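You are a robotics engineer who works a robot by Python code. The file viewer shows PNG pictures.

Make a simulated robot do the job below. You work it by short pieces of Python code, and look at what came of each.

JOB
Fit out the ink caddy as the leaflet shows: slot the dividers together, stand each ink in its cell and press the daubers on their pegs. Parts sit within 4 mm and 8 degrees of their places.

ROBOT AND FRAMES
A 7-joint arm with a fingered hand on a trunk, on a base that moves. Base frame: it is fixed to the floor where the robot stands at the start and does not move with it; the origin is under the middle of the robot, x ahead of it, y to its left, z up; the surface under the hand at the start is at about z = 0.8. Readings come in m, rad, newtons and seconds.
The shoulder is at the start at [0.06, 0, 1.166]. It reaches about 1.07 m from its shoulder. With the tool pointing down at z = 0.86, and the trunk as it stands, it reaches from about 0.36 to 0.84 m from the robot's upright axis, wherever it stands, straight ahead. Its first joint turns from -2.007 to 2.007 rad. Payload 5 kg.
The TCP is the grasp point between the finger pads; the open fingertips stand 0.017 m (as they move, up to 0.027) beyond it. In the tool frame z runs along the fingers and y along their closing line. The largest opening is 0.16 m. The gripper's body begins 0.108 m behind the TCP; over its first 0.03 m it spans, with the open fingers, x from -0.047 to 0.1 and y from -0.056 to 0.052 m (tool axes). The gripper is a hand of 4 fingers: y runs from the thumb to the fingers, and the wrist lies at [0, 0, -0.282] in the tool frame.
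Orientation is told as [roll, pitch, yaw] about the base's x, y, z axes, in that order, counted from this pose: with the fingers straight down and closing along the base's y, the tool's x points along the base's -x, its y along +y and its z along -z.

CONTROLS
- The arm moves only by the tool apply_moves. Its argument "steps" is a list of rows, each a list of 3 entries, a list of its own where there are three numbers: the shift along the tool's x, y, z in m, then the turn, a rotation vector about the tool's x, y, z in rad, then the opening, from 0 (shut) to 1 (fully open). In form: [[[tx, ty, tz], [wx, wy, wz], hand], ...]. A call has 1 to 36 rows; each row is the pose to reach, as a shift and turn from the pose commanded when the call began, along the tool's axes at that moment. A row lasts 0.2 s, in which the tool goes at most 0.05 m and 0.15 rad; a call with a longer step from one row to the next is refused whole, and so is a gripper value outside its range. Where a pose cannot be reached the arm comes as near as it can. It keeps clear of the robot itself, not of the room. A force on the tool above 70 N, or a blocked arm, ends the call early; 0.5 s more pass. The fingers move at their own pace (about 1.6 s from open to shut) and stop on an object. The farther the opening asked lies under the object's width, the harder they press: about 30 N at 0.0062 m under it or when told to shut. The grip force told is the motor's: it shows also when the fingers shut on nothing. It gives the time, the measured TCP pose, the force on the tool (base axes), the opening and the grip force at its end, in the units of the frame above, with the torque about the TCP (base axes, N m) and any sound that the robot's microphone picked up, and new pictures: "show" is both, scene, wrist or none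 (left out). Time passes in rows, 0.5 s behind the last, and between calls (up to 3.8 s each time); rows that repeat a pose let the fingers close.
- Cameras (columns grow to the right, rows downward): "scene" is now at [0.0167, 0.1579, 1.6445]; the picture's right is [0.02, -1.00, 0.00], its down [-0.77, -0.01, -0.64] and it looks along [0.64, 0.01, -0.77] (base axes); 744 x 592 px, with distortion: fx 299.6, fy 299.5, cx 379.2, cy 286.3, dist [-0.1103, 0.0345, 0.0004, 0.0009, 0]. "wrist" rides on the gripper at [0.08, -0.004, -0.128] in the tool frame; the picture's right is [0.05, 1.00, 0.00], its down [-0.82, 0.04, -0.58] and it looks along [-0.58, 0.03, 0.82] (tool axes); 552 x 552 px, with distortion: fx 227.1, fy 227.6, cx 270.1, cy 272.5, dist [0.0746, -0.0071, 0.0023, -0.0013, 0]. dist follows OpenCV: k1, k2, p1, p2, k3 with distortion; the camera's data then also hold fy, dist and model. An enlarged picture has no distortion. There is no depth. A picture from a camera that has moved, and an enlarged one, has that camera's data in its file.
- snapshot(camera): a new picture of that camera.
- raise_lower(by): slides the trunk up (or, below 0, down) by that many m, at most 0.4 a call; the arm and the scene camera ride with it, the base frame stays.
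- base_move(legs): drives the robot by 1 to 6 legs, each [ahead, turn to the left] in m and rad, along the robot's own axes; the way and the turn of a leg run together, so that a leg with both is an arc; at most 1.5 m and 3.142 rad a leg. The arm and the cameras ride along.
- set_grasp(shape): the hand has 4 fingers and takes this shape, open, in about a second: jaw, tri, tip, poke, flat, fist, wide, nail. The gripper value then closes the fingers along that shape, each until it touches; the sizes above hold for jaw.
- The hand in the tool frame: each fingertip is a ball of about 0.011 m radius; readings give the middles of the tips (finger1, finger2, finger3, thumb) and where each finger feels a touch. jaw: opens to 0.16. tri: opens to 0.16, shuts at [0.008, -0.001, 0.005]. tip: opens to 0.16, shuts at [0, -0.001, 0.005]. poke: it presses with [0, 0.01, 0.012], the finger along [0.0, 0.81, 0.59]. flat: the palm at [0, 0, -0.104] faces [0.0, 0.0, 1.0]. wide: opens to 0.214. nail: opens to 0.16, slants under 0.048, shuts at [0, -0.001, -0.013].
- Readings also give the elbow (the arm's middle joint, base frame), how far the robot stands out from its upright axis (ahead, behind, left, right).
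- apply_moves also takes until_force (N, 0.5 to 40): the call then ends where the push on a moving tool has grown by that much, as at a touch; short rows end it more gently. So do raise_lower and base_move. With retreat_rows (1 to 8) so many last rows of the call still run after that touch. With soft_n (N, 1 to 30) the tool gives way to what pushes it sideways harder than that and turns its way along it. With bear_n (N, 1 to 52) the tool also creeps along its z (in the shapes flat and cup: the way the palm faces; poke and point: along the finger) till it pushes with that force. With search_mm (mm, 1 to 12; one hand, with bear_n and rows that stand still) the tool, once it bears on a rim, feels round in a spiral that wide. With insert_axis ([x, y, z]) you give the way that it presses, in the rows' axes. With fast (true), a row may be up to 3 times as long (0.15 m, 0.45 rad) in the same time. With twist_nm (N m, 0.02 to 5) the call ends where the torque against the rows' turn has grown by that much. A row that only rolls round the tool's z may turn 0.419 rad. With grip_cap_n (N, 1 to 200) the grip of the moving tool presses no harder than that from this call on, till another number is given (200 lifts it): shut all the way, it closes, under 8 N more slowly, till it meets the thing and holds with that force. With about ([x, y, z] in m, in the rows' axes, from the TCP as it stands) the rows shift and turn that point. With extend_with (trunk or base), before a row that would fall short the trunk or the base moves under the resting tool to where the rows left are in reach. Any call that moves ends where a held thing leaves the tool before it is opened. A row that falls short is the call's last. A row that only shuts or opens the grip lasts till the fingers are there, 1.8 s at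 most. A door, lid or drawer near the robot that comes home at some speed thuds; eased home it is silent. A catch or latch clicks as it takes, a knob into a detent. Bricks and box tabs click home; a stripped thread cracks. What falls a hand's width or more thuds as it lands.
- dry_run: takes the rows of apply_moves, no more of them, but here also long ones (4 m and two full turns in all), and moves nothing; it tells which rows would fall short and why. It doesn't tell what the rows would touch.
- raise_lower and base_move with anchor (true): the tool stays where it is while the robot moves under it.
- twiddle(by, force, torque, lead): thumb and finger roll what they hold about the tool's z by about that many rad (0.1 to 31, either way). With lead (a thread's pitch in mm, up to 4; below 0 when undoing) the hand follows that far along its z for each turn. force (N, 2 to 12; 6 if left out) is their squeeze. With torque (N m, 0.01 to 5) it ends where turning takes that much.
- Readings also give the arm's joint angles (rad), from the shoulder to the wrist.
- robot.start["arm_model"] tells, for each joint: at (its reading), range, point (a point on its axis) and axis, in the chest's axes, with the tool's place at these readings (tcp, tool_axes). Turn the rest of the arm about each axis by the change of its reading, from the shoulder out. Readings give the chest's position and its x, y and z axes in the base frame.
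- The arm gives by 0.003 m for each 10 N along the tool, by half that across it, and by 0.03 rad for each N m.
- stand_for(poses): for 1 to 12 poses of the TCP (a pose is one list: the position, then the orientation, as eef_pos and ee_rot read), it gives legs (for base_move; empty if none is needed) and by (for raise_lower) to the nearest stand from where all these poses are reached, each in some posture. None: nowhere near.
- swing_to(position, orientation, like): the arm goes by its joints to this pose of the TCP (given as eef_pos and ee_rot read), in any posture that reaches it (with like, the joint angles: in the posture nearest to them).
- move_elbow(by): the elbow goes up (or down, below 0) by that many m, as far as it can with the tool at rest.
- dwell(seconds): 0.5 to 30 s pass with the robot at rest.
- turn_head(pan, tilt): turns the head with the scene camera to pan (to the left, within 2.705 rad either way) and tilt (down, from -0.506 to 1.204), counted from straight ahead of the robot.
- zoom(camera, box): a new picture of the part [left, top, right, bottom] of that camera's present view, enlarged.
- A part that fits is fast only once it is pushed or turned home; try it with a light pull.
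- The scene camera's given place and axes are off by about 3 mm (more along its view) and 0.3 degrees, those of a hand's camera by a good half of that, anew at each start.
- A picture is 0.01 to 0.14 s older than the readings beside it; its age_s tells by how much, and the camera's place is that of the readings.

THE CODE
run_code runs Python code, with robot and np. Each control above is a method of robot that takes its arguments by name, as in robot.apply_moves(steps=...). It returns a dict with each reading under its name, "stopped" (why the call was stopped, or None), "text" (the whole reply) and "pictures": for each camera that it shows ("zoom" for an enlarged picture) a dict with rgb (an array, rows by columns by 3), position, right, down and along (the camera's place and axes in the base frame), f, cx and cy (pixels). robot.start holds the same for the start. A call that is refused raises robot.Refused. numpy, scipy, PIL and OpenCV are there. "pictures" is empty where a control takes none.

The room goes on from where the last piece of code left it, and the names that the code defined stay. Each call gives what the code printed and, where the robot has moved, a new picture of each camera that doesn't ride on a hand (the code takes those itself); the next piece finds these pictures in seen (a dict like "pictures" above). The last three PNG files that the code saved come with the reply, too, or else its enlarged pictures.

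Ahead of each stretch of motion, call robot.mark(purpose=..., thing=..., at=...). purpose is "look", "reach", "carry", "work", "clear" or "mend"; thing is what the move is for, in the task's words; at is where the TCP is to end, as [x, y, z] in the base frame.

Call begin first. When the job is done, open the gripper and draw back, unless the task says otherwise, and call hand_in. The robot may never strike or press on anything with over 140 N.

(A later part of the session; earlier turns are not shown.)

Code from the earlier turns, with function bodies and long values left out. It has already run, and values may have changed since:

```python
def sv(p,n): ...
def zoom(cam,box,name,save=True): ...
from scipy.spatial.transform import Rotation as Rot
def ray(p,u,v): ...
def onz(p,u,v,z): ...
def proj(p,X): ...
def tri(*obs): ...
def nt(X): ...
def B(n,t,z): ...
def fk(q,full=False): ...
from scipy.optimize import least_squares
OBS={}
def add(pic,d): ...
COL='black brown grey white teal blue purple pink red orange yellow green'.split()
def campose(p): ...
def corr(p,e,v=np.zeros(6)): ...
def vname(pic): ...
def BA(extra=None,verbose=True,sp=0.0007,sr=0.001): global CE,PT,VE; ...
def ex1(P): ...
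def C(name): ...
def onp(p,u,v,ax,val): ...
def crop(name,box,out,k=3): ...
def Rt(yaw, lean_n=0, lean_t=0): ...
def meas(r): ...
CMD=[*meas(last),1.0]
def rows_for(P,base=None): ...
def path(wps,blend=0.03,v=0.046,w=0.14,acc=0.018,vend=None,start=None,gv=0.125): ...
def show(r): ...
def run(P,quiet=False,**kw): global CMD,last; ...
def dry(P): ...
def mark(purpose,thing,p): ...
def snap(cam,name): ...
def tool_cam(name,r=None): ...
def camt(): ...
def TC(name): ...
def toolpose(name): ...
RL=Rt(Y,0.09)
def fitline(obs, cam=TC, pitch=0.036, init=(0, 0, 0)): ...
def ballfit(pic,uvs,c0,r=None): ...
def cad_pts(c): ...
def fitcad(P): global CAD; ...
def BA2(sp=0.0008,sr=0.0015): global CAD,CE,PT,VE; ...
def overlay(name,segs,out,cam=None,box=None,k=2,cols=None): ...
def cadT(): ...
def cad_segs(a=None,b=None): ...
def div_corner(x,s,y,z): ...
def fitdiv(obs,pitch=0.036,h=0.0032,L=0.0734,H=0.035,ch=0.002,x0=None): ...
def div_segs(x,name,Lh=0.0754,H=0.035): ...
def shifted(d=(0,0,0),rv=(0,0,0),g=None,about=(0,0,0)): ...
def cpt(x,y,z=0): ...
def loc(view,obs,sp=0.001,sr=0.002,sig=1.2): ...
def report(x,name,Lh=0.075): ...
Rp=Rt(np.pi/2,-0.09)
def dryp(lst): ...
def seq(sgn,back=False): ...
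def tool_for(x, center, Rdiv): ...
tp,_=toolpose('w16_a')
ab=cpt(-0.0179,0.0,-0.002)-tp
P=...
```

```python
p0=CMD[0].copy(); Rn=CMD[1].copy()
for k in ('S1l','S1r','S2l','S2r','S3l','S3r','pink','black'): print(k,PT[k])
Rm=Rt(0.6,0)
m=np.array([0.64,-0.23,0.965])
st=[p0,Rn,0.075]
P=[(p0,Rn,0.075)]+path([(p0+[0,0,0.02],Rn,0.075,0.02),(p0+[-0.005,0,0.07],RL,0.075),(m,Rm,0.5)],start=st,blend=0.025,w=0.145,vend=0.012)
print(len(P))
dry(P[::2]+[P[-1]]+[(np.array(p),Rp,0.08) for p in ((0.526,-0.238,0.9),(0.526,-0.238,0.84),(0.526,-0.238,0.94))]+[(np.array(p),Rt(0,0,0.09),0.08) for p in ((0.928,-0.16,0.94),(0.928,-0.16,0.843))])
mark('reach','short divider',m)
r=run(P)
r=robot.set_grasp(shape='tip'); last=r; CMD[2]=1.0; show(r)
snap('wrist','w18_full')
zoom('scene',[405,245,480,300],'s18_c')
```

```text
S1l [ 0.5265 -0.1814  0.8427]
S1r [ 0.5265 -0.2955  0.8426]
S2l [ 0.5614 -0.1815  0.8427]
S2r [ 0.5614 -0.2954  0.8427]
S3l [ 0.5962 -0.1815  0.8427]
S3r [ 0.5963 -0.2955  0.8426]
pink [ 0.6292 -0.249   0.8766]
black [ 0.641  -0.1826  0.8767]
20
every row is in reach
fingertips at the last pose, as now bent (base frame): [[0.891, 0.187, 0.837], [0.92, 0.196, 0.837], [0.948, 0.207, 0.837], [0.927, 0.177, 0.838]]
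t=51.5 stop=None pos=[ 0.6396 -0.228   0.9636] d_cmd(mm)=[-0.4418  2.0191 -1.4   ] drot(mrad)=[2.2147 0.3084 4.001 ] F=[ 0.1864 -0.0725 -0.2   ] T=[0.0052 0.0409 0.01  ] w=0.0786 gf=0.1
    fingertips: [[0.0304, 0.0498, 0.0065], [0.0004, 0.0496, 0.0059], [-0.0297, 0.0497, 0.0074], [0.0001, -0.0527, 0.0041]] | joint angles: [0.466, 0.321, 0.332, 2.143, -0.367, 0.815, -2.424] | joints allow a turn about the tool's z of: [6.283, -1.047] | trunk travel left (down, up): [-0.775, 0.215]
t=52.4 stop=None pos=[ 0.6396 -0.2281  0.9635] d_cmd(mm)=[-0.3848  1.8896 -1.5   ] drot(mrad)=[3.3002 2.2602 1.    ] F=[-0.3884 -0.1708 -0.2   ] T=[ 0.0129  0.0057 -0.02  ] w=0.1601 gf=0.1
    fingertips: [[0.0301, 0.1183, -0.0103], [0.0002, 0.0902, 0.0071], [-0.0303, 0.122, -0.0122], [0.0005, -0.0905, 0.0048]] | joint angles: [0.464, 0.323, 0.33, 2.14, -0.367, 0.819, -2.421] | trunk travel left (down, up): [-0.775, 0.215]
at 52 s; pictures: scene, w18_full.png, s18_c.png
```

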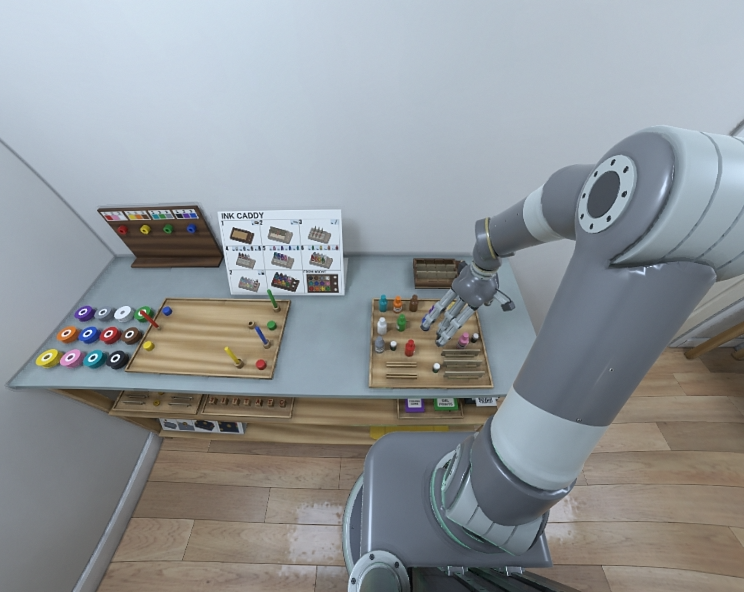

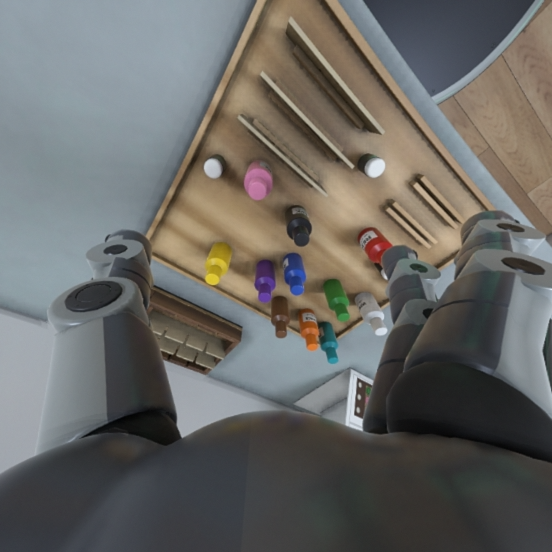

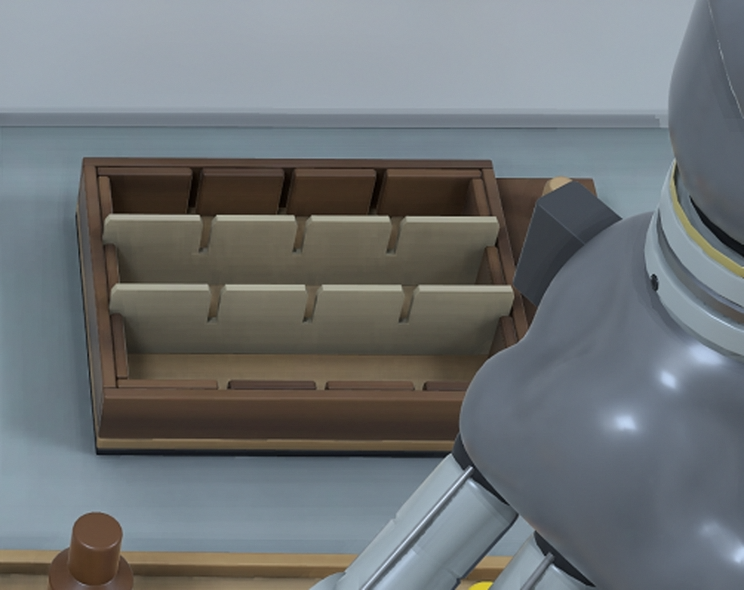

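```python
zoom('wrist',[195,140,325,290],'w18_a'); zoom('wrist',[250,225,400,375],'w18_b'); zoom('wrist',[225,10,405,200],'w18_c')
```

```text
at 52 s; pictures: w18_a.png, w18_b.png, w18_c.png
```

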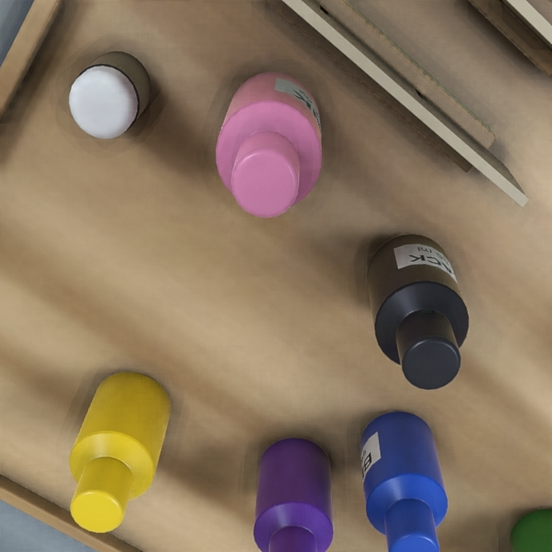

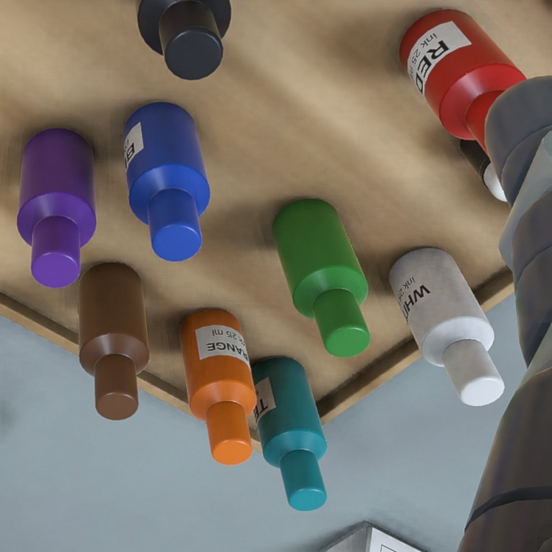

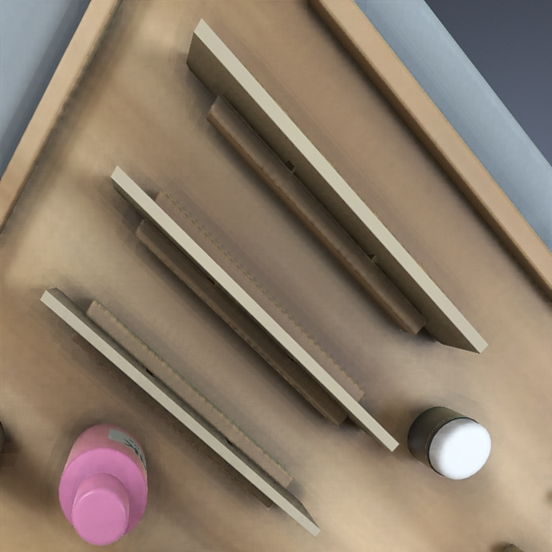

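```python
add('w18_a',dict(pink=(265,185),black=(431,365),yellow=(97,513),S3l=(525,202)))
add('w18_b',dict(black=(194,55),purple=(55,271),blue=(178,244),brown=(117,406),orange=(233,452),teal=(307,499),green=(348,342),white=(483,391)))
add('w18_c',dict(S1r=(198,24),S1l=(484,349),S2r=(114,171),S2l=(395,447),S3r=(44,295),S3l=(317,532),pink=(98,517)))
BA2(); cs=cad_segs()
for k in ['S1l','S1r','S2l','S2r','S3l','S3r']+COL: print(k,PT[k])
S1=(PT['S1l']+PT['S1r'])/2
h=S1+[0,0,0.028]; mark('reach','short divider',h)
P=path([(h+[0.012,0,0.035],Rp,0.075),(h,Rp,0.075,0.02)],blend=0.02,gv=0.11)
print(len(P)); r=run(P)
snap('wrist','w19_full'); zoom('wrist',[205,105,335,235],'w19_a'); zoom('wrist',[205,205,325,325],'w19_b')
```

```text
cost 171.65518689622036 n 471
{'s': array([ 0.1382, -4.7366,  1.7687,  1.974 , -1.3508, -3.7656]), 'w': array([ 0.7015,  0.5047,  0.6378,  1.2229,  0.2946, -0.6642])}
CAD [ 0.9286 -0.197   0.0081  0.8347  0.0801  0.0617  0.0049  0.0358  0.1037  0.042   0.0054]
s0 [ 0.3562  0.0739 -0.133  -0.3579  0.283   0.7648]
s1 [-0.2368 -0.1053  0.2148  0.6387 -0.0165 -0.3956]
s5 [ 0.1695 -0.0962  0.0542 -0.3007 -0.2947 -0.0279]
w0 [-0.1237  0.6267  0.1254 -0.0077 -1.4048  1.5834]
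w1 [-0.1462 -0.1545  0.0438  0.4041  1.693  -0.1112]
w11 [-0.9042 -0.5748  0.2478 -0.2106  0.0525 -0.3394]
w18 [-0.3534  0.5054  0.1467  0.3027 -0.1342  0.4675]
w2 [ 0.5772  0.3446 -0.1254  0.259  -0.302   0.3794]
w3 [ 0.2533 -0.107   0.1102 -0.1266 -0.1162 -0.0006]
w5 [ 0.9735 -0.5838 -0.5995  0.0348 -0.2825 -0.7542]
w6 [-0.533   0.0749 -0.1183  0.4612  0.5724  0.0388]
res w18_b purple [-24.4715  56.8042]
S1l [ 0.5266 -0.1816  0.8423]
S1r [ 0.5265 -0.2957  0.8424]
S2l [ 0.5615 -0.1818  0.8423]
S2r [ 0.5615 -0.2956  0.8423]
S3l [ 0.5964 -0.1819  0.8422]
S3r [ 0.5964 -0.2956  0.8423]
black [ 0.6415 -0.183   0.876 ]
brown [ 0.7715 -0.1054  0.8761]
grey [0.6147 0.0068 0.8761]
white [ 0.681  -0.      0.8762]
teal [ 0.7693 -0.0024  0.876 ]
blue [ 0.6965 -0.1411  0.8763]
purple [ 0.7576 -0.1569  0.8762]
pink [ 0.6298 -0.2496  0.8759]
red [ 0.6044 -0.0843  0.8761]
orange [ 0.7651 -0.0502  0.8761]
yellow [ 0.7445 -0.2323  0.8761]
green [ 0.6934 -0.0612  0.8761]
12
t=55.3 stop=None pos=[ 0.5268 -0.2388  0.8685] d_cmd(mm)=[ 0.2074 -0.1671 -1.8432] drot(mrad)=[ 3.0006 -0.9982  1.2022] F=[ 0.0102 -1.077  -0.1   ] T=[0.0129 0.0057 0.03  ] w=0.0168 gf=0.6
    fingertips: [[0.03, 0.126, -0.0148], [0.0, 0.0166, 0.0064], [-0.031, 0.1236, -0.0145], [-0.0003, -0.0242, 0.0043]] | joint angles: [0.922, 0.517, 0.737, 2.412, -0.899, 0.634, -2.871] | joints allow a turn about the tool's z of: [6.283, -0.349] | trunk travel left (down, up): [-0.775, 0.215]
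at 55 s; pictures: scene, w19_full.png, w19_a.png, w19_b.png
```

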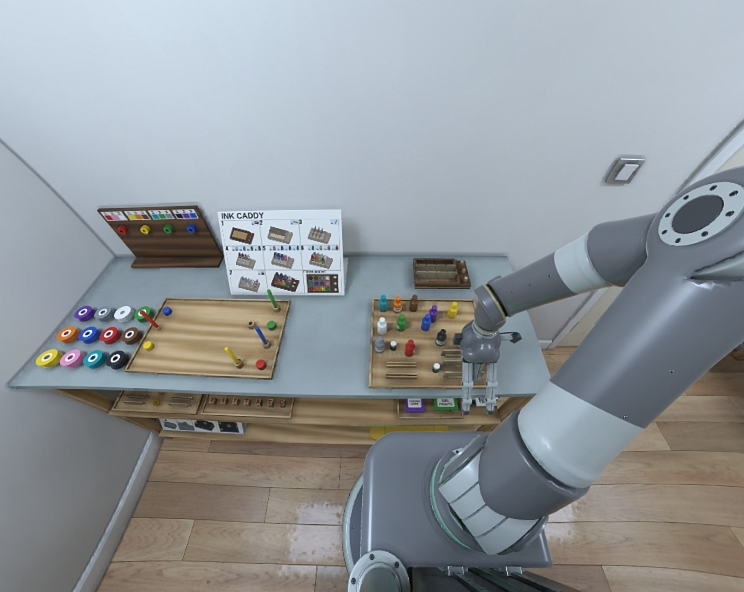

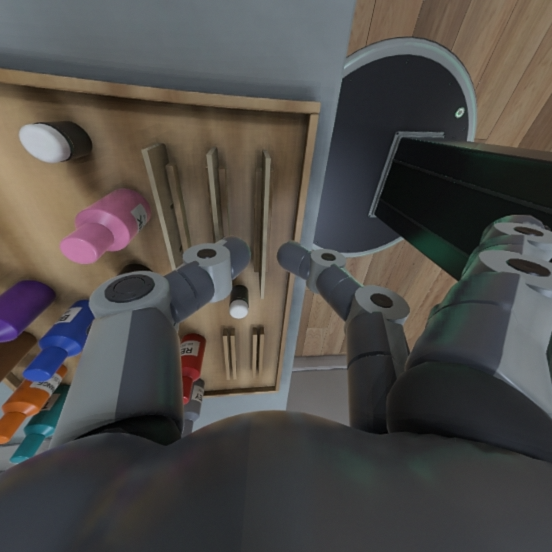

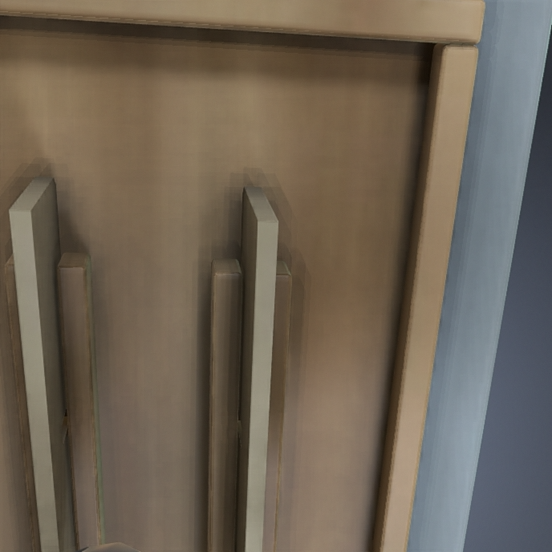

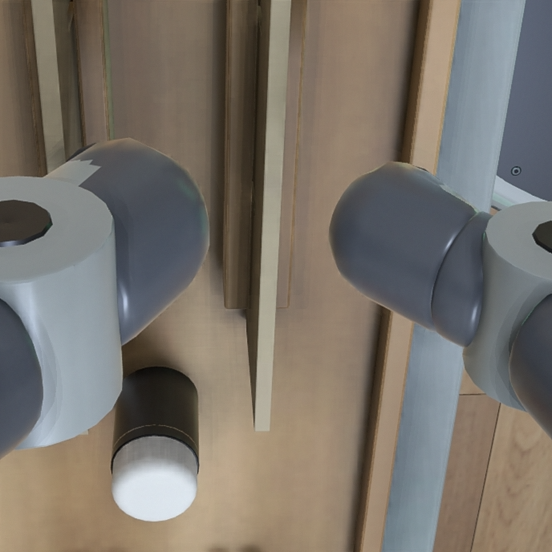

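```python
zoom('scene',[365,290,500,395],'s19_tray'); zoom('scene',[400,290,470,346],'s19_b')
print(tri((C('w18_b'),55,271),(C('w18_b'),55,271))[0] if False else onz(C('w18_b'),55,271,0.8761), PT['purple'])
```

```text
[ 0.7308 -0.1659  0.8761] [ 0.7576 -0.1569  0.8762]
at 55 s; pictures: s19_tray.png, s19_b.png
```

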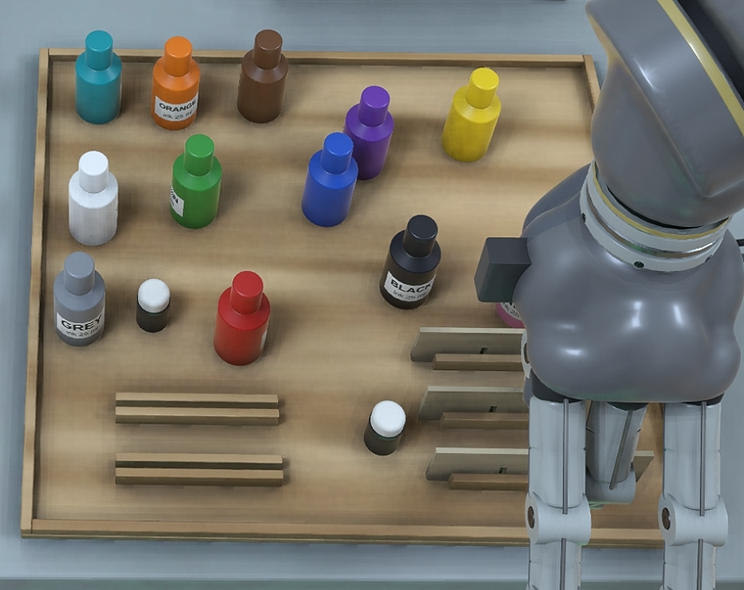

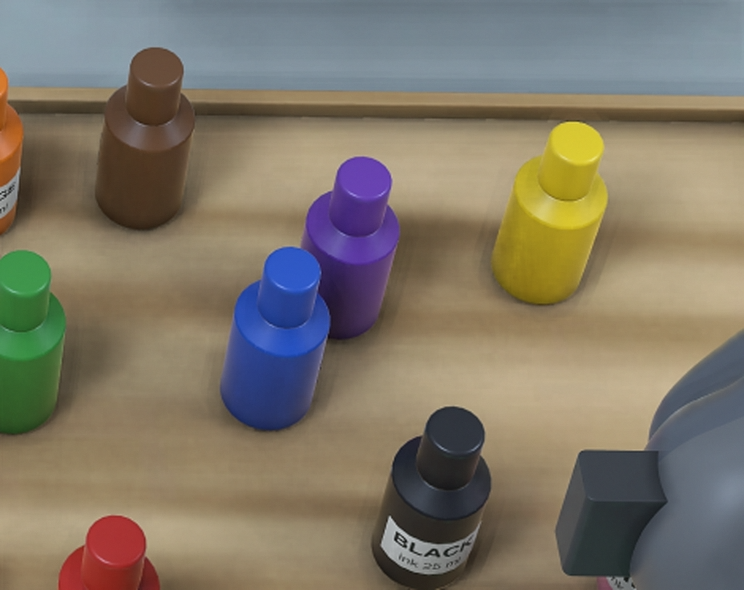

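```python
for k in [k for k in OBS if k[1]=='purple' and k[0]!='w18_b']: del OBS[k]
add('s19_b',dict(purple=(363,177),blue=(292,268),yellow=(576,141),brown=(156,67),black=(454,430),green=(24,273),red=(116,540)))
PT['purple']=np.array([0.7308,-0.1659,0.8761])
add('w19_a',dict(S1r=(268,221),S2r=(20,210))); add('w19_b',dict(S1l=(262.5,431)))
BA2(); cs=cad_segs(); print(PT['purple'])
tp,tR=toolpose('w19_a'); S1=(PT['S1l']+PT['S1r'])/2; print('tool',tp,Rot.from_matrix(tR@CMD[1].T).as_rotvec(),'rel',S1-tp)
print(ballfit('w19_b',[(160,147),(190,170),(205,200),(209,230),(199,265),(180,290)],(0,-0.022,0.004),0.012),ballfit('w19_b',[(370,171),(343,195),(331,230),(336,260),(355,283),(375,296)],(0,0.017,0.006),0.011))
```

```text
cost 52.594941110702806 n 493
{'s': array([ 0.3817, -4.1596,  1.5721,  2.5806, -1.6406, -3.0151]), 'w': array([0.646 , 0.505 , 0.3674, 1.0838, 0.525 , 0.0152])}
CAD [ 0.9285 -0.1969  0.0075  0.8349  0.0801  0.0617  0.0049  0.0358  0.1037  0.042   0.0054]
s0 [ 0.302   0.0706 -0.1601 -0.4229  0.1963  0.945 ]
s1 [-0.1837 -0.0623  0.2022  0.5609 -0.1496 -0.3261]
s19 [-0.0452 -0.0464  0.0143  0.1432  0.277  -0.2799]
s5 [ 0.1904 -0.0887  0.0691 -0.285  -0.3863 -0.0055]
w0 [-0.1777  0.6538  0.0761 -0.0288 -1.5021  1.6602]
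w1 [-0.173  -0.1333  0.0622  0.4211  1.496  -0.09  ]
w11 [-1.0059 -0.3281  0.2559 -0.1075  0.1093 -0.3767]
w18 [-0.3147  0.8047 -0.1713  0.4511  0.2043  0.519 ]
w19 [ 0.2704 -0.4211  0.3519 -0.0724 -0.1449 -0.1228]
w2 [ 0.5155  0.3584 -0.1545  0.2802 -0.2713  0.3625]
w3 [ 0.2342 -0.0946  0.0939 -0.1111 -0.1071 -0.0115]
w5 [ 0.9288 -0.6553 -0.5663  0.0481 -0.2272 -0.819 ]
w6 [-0.5755  0.0152 -0.0952  0.4417  0.6202  0.0215]
[ 0.7303 -0.1657  0.8762]
tool [ 0.5254 -0.2398  0.8689] [0.004  0.0013 0.0004] rel [ 0.001   0.0014 -0.0263]
(array([-0.0244,  0.0051,  0.011 ]), np.float64(0.25724600214888266)) (array([0.0168, 0.0065, 0.011 ]), np.float64(0.44880649942570516))
at 55 s; pictures: none, as the robot has not moved
```

```python
g=shifted((0.0003,0.0014,-0.0275),g=0.05)
mark('reach','short divider',g[0])
P=path([(g[0]+[0,0,0.018],g[1],0.05),(g[0],g[1],0.05,0.008)],blend=0.006,v=0.010)
r=run(P,until_force=4)
r=run([(CMD[0],CMD[1],0.0)],grip_cap_n=16)
zoom('wrist',[215,115,335,235],'w20_a'); zoom('wrist',[215,220,335,340],'w20_b')
```

```text
t=56.8 stop=None pos=[ 0.5268 -0.2373  0.8407] d_cmd(mm)=[-0.0511 -0.081  -2.1432] drot(mrad)=[ 2.9996 -1.0012 -0.7978] F=[-0.7456  0.29    0.3   ] T=[-0.0016 -0.0316  0.03  ] w=0.009 gf=0.1
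    fingertips: [[0.0296, 0.1221, -0.0118], [-0.0001, 0.0158, 0.0063], [-0.031, 0.1236, -0.0145], [0.0001, -0.0158, 0.0033]] | touch: [-, -, -, [0.0003, -0.0349, -0.0041]] | joint angles: [0.838, 0.581, 0.646, 2.407, -0.981, 0.567, -2.759] | joints allow a turn about the tool's z of: [6.283, -0.349] | trunk travel left (down, up): [-0.775, 0.215]
t=57.7 stop=None pos=[ 0.527  -0.2373  0.8403] d_cmd(mm)=[ 0.1716 -0.0603 -2.5432] drot(mrad)=[ 1.0006 -0.9994  1.2032] F=[0.1243 0.5954 0.1   ] T=[ 0.0078 -0.0352 -0.01  ] w=0.0003 gf=15.8
    mean force: [-0.42, 0.18, 0.15] | fingertips: [[0.0303, 0.1154, -0.0067], [-0.0005, 0.0097, 0.0064], [-0.0299, 0.1187, -0.0098], [-0.0002, -0.0105, 0.0035]] | touch: [-, [0.0006, 0.0013, 0.005], -, [0.0001, -0.0008, 0.0047]] | joint angles: [0.836, 0.581, 0.644, 2.407, -0.983, 0.567, -2.759] | joints allow a turn about the tool's z of: [6.283, -0.349] | trunk travel left (down, up): [-0.775, 0.215]
at 58 s; pictures: scene, w20_a.png, w20_b.png
```

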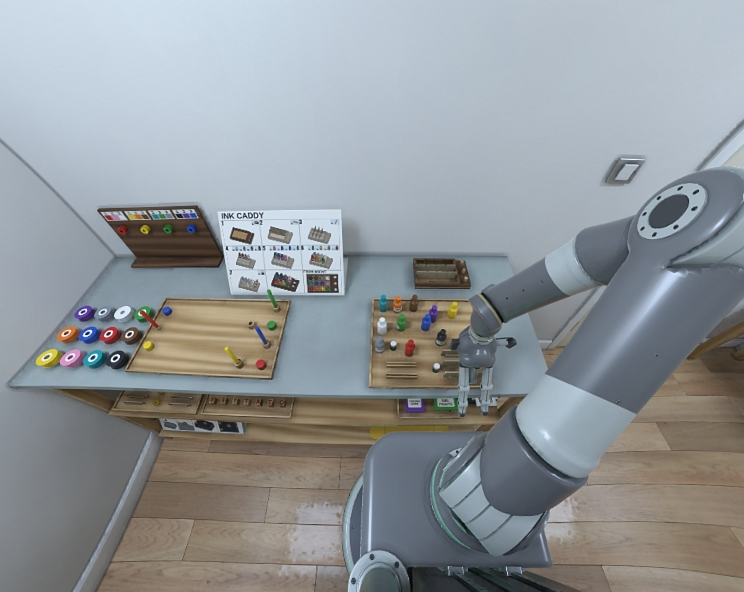

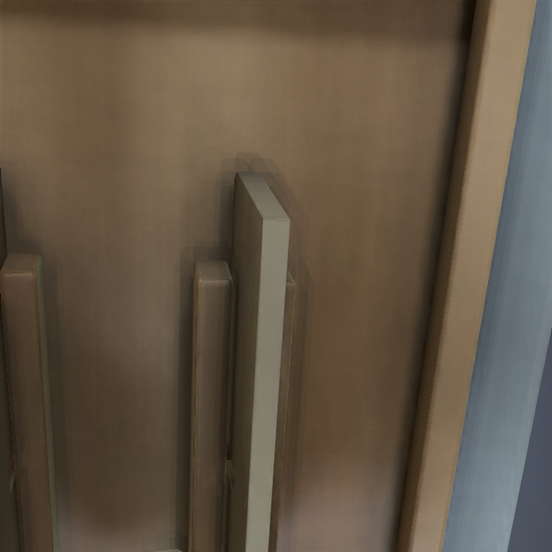

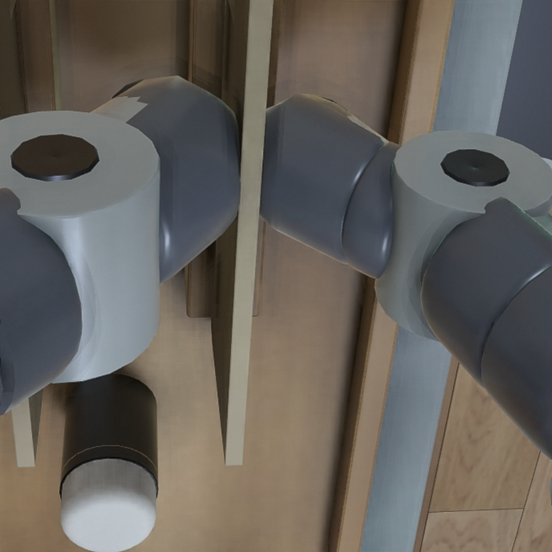

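```python
LS=0.057
def fitshort(obs,x0,zp=None,pp=None):
    def res(x):
        o=[proj(TC(p),div_corner(x,*k))[0]-(u,v) for p,k,u,v in obs]
        o.append([(x[2]-x0[2])/(zp or 0.0005),(x[4]-x0[4])/(pp or 0.01),(x[3]-x0[3])/0.05]); return np.concatenate(o)
    s=least_squares(res,x0,x_scale=0.001); return s.x,s.fun
x20,f=fitshort([('w20_a',(LS,0,0),276,220.5),('w20_b',(-LS,0,0),234,465),('w20_a',(LS,-0.0015,0.0335),236,173)],np.array([0,0,-0.0015,0.09,0,0])); print(x20,f)
o,Rc=cadT()
h,Rh=tool_for(x20,cpt(0,0.036,0.0175),Rc@Rt(0)); print(h,Rot.from_matrix(Rh@Rt(0).T).as_rotvec())
p0=CMD[0].copy(); R1=CMD[1].copy()
mark('carry','short divider',h-[0,0,0.04])
P=path([(p0+[0,0,0.025],R1,0,0.014),(p0+[0.0,0,0.11],R1,0),((0.86,-0.175,0.95),Rh,0),(h+[0,0,0.035],Rh,0),(h,Rh,0,0.02)],blend=0.025,w=0.145)
print(len(P)); r=run(P)
snap('wrist','w21_full'); zoom('wrist',[215,115,335,235],'w21_a'); zoom('wrist',[215,220,335,340],'w21_b')
```

```text
[ 0.0005  0.0002 -0.0016  0.1016 -0.0027  0.0002] [-0.0179  0.0531  0.0022 -0.0578  0.0203 -0.036  -0.1022 -0.2682  0.2315]
[ 0.9287 -0.1609  0.8859] [0.1016 0.0031 0.0077]
20
t=62.2 stop=None pos=[ 0.9302 -0.1606  0.8837] d_cmd(mm)=[ 1.4528  0.3866 -2.1814] drot(mrad)=[1.4092 1.3486 5.1133] F=[-0.5747 -0.0983 -0.3   ] T=[-0.0036 -0.0093 -0.01  ] w=0.0003 gf=16.5
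    fingertips: [[0.0295, 0.0989, 0.0046], [-0.0005, 0.0097, 0.0064], [-0.0308, 0.095, 0.0049], [-0.0005, -0.0101, 0.0025]] | touch: [-, [-0.0004, 0.0023, 0.005], -, [0.0007, -0.0006, 0.0042]] | joint angles: [0.318, 1.145, 0.593, 1.0, -0.853, 1.333, -1.784] | joints allow a turn about the tool's z of: [5.585, -1.222] | trunk travel left (down, up): [-0.775, 0.215]
at 62 s; pictures: scene, w21_full.png, w21_a.png, w21_b.png
```

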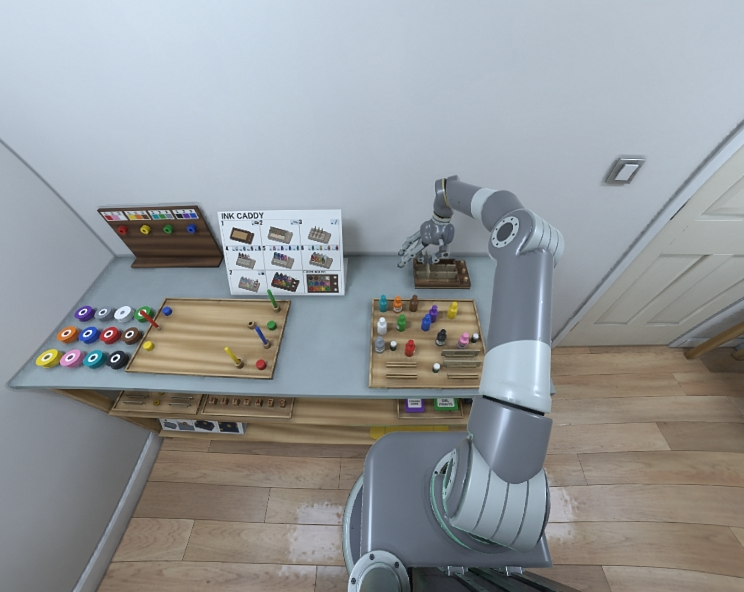

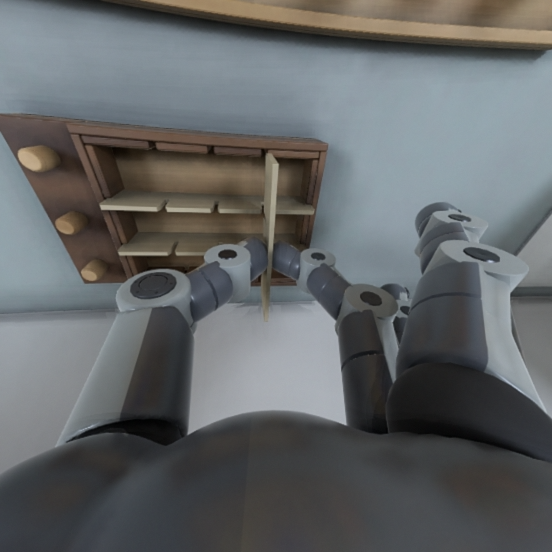

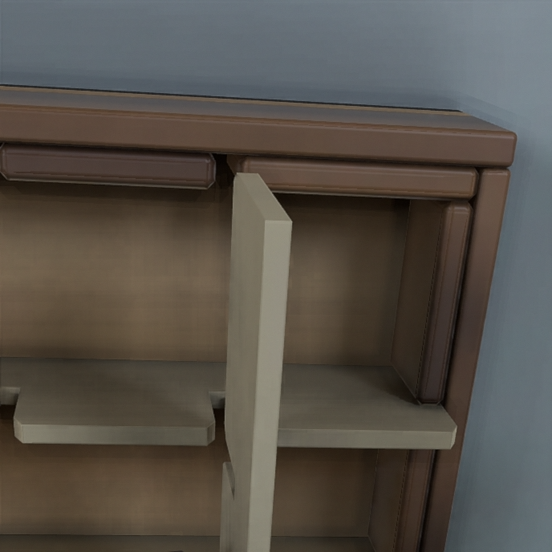

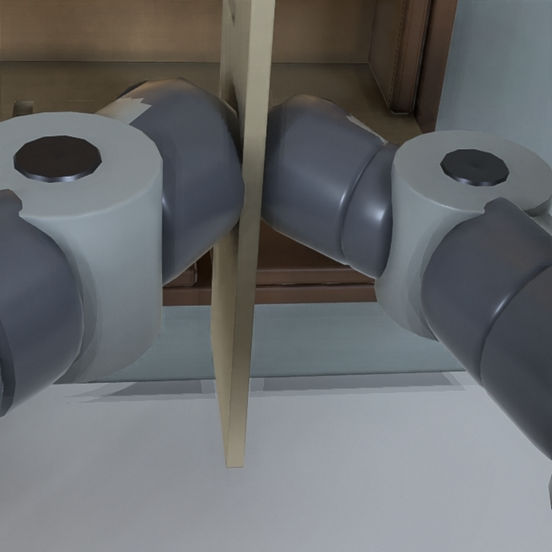

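```python
zoom('wrist',[5,105,165,300],'w21_c'); zoom('scene',[395,225,475,295],'s21_c')
```

```text
at 62 s; pictures: w21_c.png, s21_c.png
```

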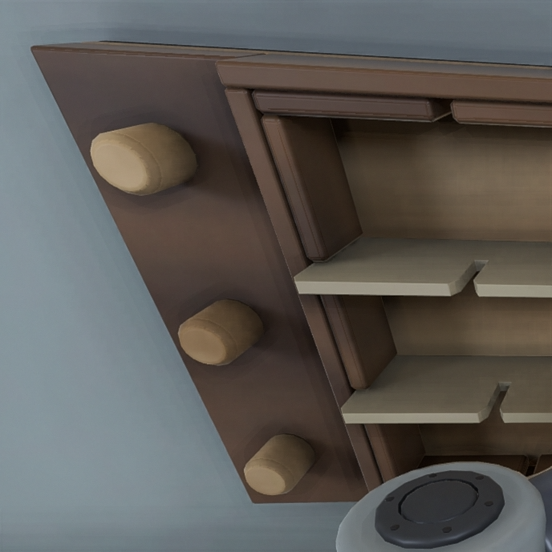

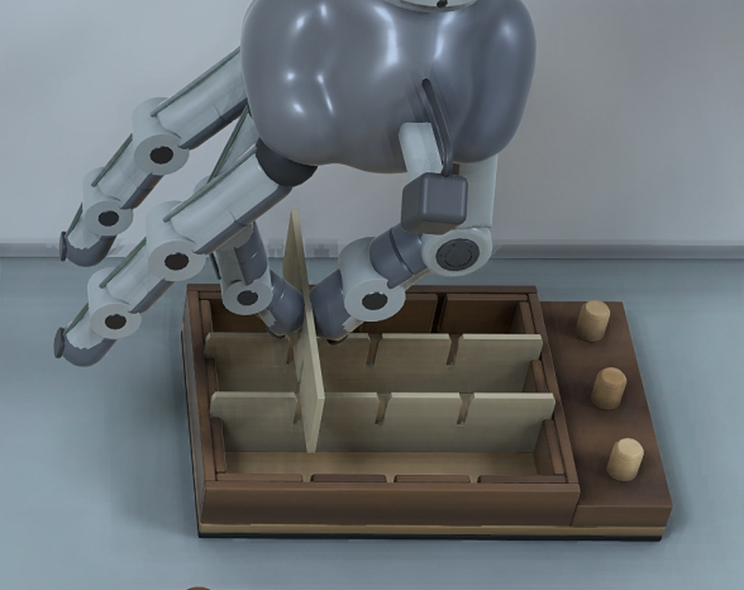

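```python
add('w21_a',dict(cFL=(517,133)))
add('w21_c',dict(cFR=(215,63),pF=(113,164),pM=(196,344),pB=(263,480)))
add('s21_c',dict(cBL=(187,285),cBR=(537,287),cFR=(579,493),cFL=(204,489),pB=(596,309),pM=(612,376),pF=(629,448)))
BA2(); cs=cad_segs()
x21,f=fitshort([('w21_a',(LS,0,0),278,221),('w21_b',(-LS,0,0),235,467),('w21_a',(LS,-0.0015,0.0335),236,173)],x20); print(x21,f)
ds=report(x21,'w21_a',LS)
for nm,out in (('w21_a','a.png'),('s21_c','b.png')): overlay(nm,cs+ds,out,cols=[(0,255,0)]*len(cs)+[(255,0,0)]*2)
o,Rc=cadT(); print('long slot edges',[ (onz(C('w21_a'),*uv,0.8455)-o)@Rc*1000 for uv in [(207,427),(207,445),(22,424),(22,443),(450,431),(449,449)]])
```

```text
cost 65.19217038818181 n 529
{'s': array([ 0.1115, -4.0446,  1.6822,  2.7258, -1.1474, -2.4266]), 'w': array([0.7426, 0.4371, 0.5379, 0.9359, 0.3387, 0.9012])}
CAD [ 0.9288 -0.1973  0.0069  0.8344  0.0801  0.0617  0.0049  0.0359  0.1039  0.0421  0.0057]
s0 [ 0.3094  0.1013 -0.1715 -0.3243  0.2099  0.989 ]
s1 [-0.2406  0.0385  0.1826  0.4773 -0.216  -0.4092]
s19 [-0.044  -0.0471  0.0089  0.1453  0.2909 -0.2824]
s21 [ 0.0662 -0.1056  0.0374  0.0063 -0.0499 -0.0041]
s5 [ 0.1807 -0.0953  0.0624 -0.3013 -0.3423 -0.0197]
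w0 [-0.2077  0.6311  0.0851 -0.2859 -1.3747  1.6958]
w1 [-0.119  -0.3224  0.115   0.2078  1.6399  0.0826]
w11 [-0.8458 -0.4171  0.279  -0.1649  0.0138 -0.3871]
w18 [-0.3492  0.599  -0.1728  0.2704  0.2233  0.5483]
w19 [ 0.3107 -0.4907  0.3437 -0.1075 -0.1666 -0.1066]
w2 [ 0.49    0.4072 -0.1613  0.3073 -0.2569  0.3634]
w21 [-0.3881  1.1094  0.0914  0.9133  0.52   -0.379 ]
w3 [ 0.2104 -0.0464  0.0804 -0.0876 -0.0962 -0.0146]
w5 [ 1.1003 -0.9507 -0.7196 -0.3572 -0.3277 -0.6748]
w6 [-0.3754 -0.299  -0.1136  0.0892  0.4372 -0.011 ]
res w21_c cFR [-3.7466 -1.5115]
[ 0.0004  0.0005 -0.0018  0.1076 -0.0033  0.0014] [ 0.0022 -0.087  -0.0058 -0.2523  0.0019  0.2288 -0.4945 -0.0622  0.1204]
[[-56.9457  37.0657  51.5073]
 [-56.9516  37.0518  16.5073]
 [ 57.0466  37.6876  16.4878]
 [ 57.0525  37.7015  51.4877]]
long slot edges [array([-19.0364,  33.3123,  11.0714]), array([-16.0247,  33.4092,  11.0714]), array([-18.9647,   3.9531,  11.0714]), array([-15.8492,   3.7438,  11.0714]), array([-19.1251,  73.8006,  11.0714]), array([-16.0253,  74.1521,  11.0714])]
at 62 s; pictures: a.png, b.png
```

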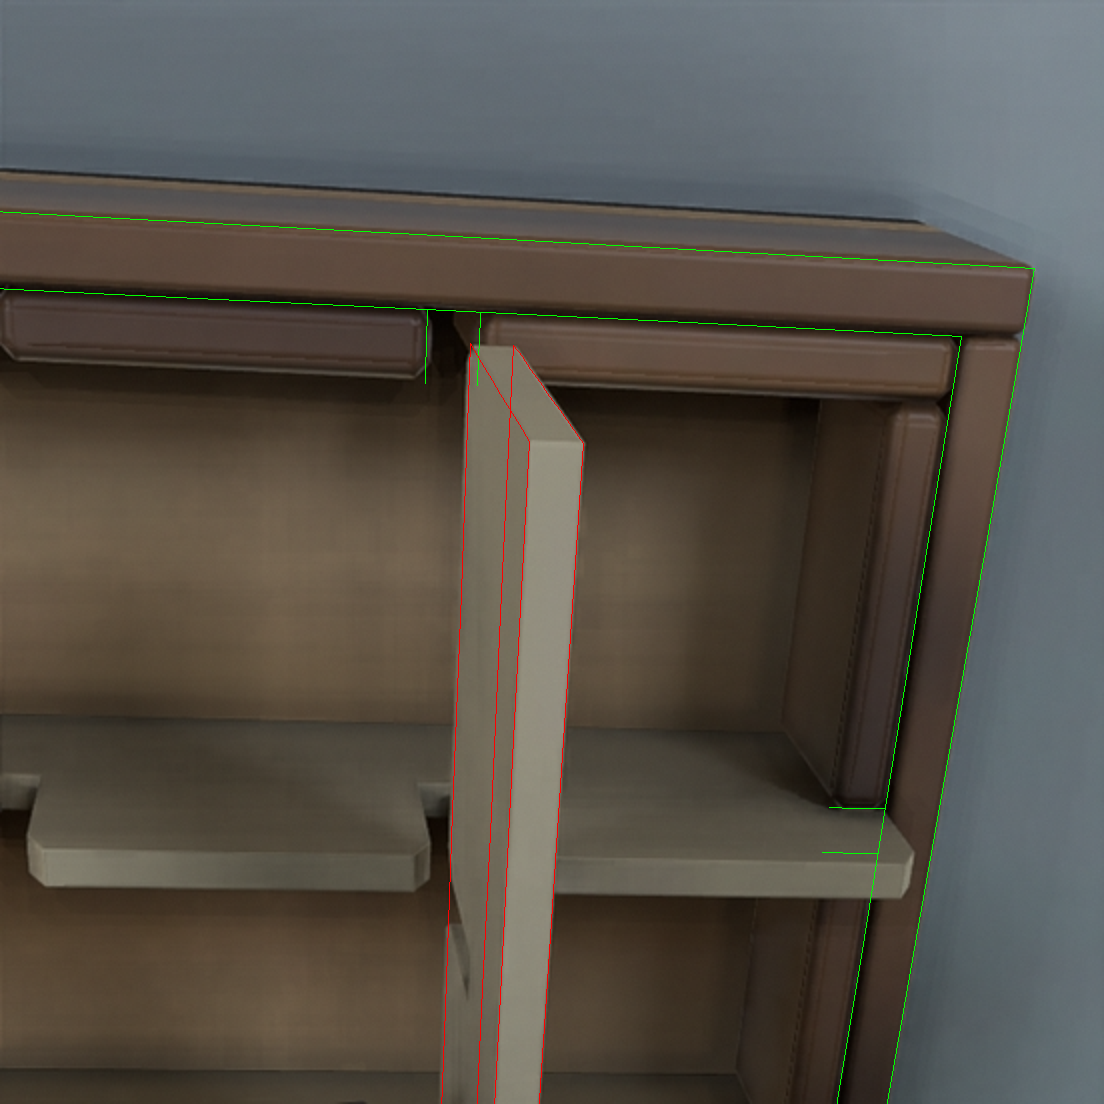

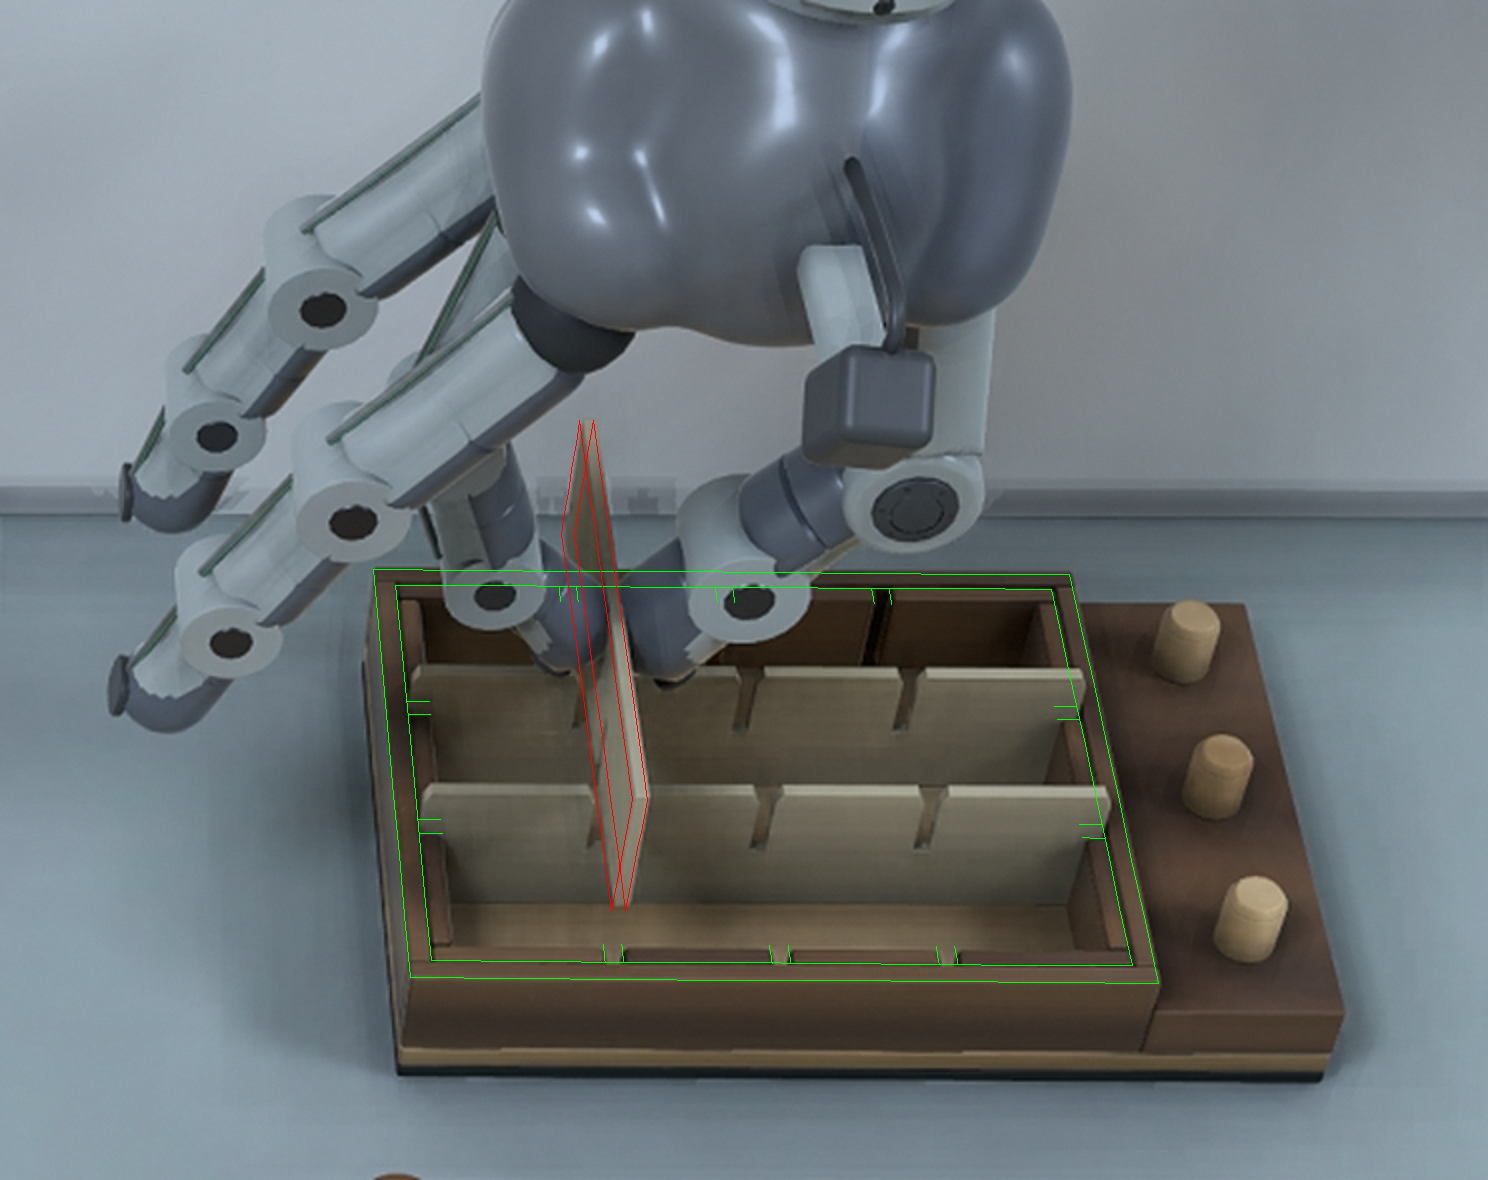

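```python
mark('work','short divider',CMD[0]+[0,0,-0.041])
P=[shifted((0,-0.0011*u,-z),(0,0,-0.005*u)) for u,z in ((0.6,0.001),(1,0.003),(1,0.006),(1,0.009),(1,0.012),(1,0.015),(1,0.0175),(1,0.020))]
r=run(P,until_force=3)
zoom('wrist',[215,115,335,235],'w22_a'); zoom('wrist',[215,220,335,340],'w22_b'); zoom('scene',[405,240,475,295],'s22_c')
```

```text
t=64.2 stop=None pos=[ 0.9296 -0.1607  0.865 ] d_cmd(mm)=[ 0.8781  1.3883 -0.8814] drot(mrad)=[2.4186 1.3421 1.11  ] F=[ 0.5022 -0.0881  0.2   ] T=[ 0.0021 -0.0223  0.01  ] w=0.0004 gf=16.4
    fingertips: [[0.0295, 0.0989, 0.0046], [-0.0005, 0.0097, 0.0064], [-0.0308, 0.095, 0.0049], [-0.0005, -0.0101, 0.0025]] | touch: [-, [-0.0006, 0.0021, 0.005], -, [-0.0004, -0.0006, 0.0041]] | joint angles: [0.316, 1.171, 0.585, 1.0, -0.85, 1.3, -1.765] | joints allow a turn about the tool's z of: [5.585, -1.222] | trunk travel left (down, up): [-0.775, 0.215]
at 64 s; pictures: scene, w22_a.png, w22_b.png, s22_c.png
```

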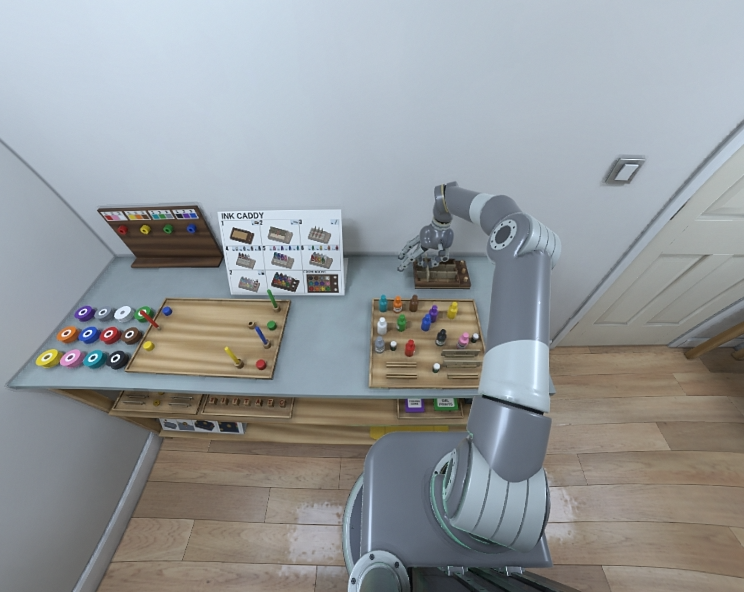

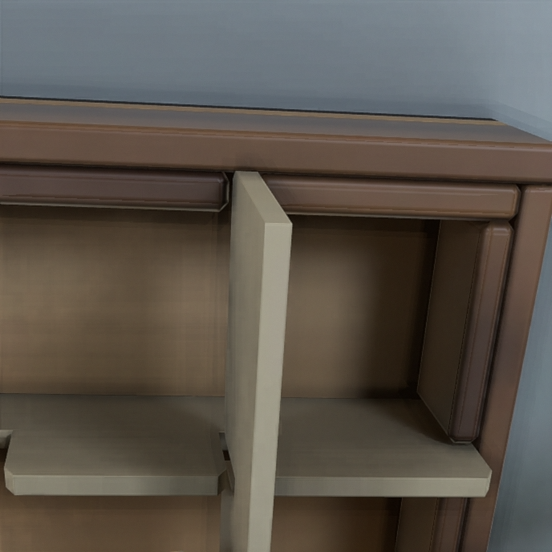

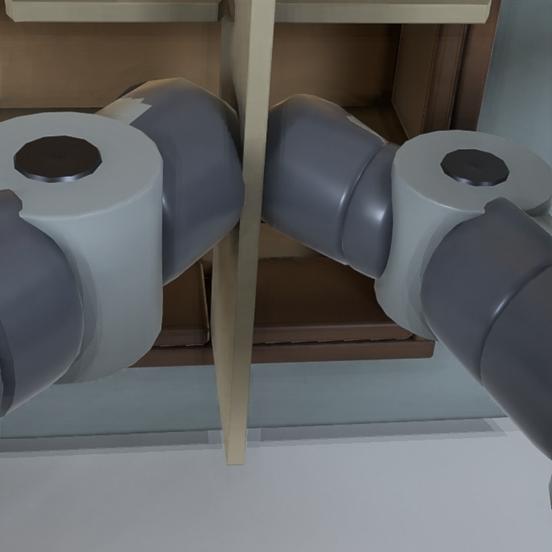

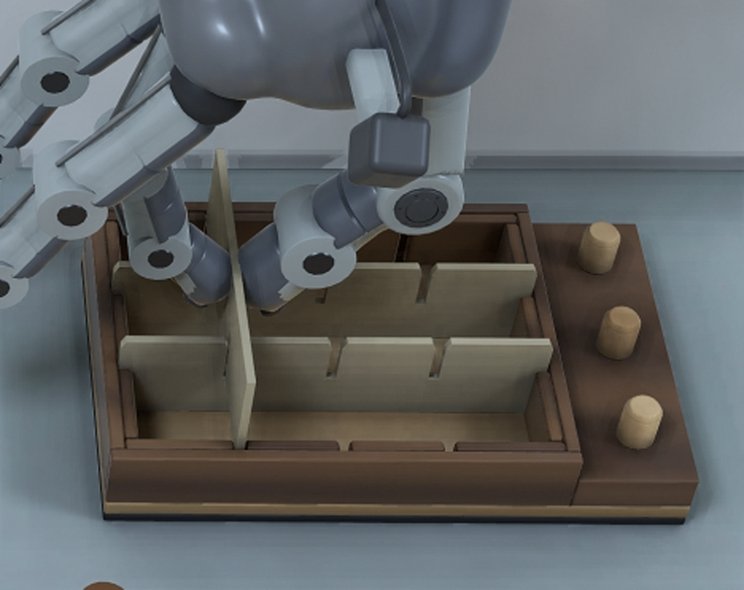

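```python
P=[shifted((0,-0.0003,-z)) for z in (0.002,0.005,0.009,0.013,0.017,0.0195,0.0215,0.023,0.0245,0.026)]
r=run(P,until_force=5)
zoom('wrist',[215,115,335,235],'w23_a'); zoom('scene',[405,240,475,295],'s23_c')
```

```text
t=65.5 stop=stopped in row 4: the force on the tool changed by as much as was asked; the commanded pose now lies on the row's line, as far along as the tool got pos=[ 0.9313 -0.1618  0.86  ] d_cmd(mm)=[0. 0. 0.] drot(mrad)=[0. 0. 0.] F=[-0.5229  0.3107  1.2   ] T=[ 0.0129  0.0057 -0.01  ] w=0.0 gf=16.0
    fingertips: [[0.0304, 0.098, 0.0037], [-0.0005, 0.0097, 0.0064], [-0.0308, 0.095, 0.0049], [-0.0005, -0.0101, 0.0025]] | touch: [-, [0.0005, 0.0014, 0.0042], -, [0.0, -0.0011, 0.004]] | joint angles: [0.314, 1.176, 0.583, 0.998, -0.846, 1.293, -1.763] | joints allow a turn about the tool's z of: [5.585, -1.222] | trunk travel left (down, up): [-0.775, 0.215] | stopped in row 4: the force on the tool changed by as much as was asked; the commanded pose now lies on the row's line, as far along as the tool got
at 66 s; pictures: scene, w23_a.png, s23_c.png
```

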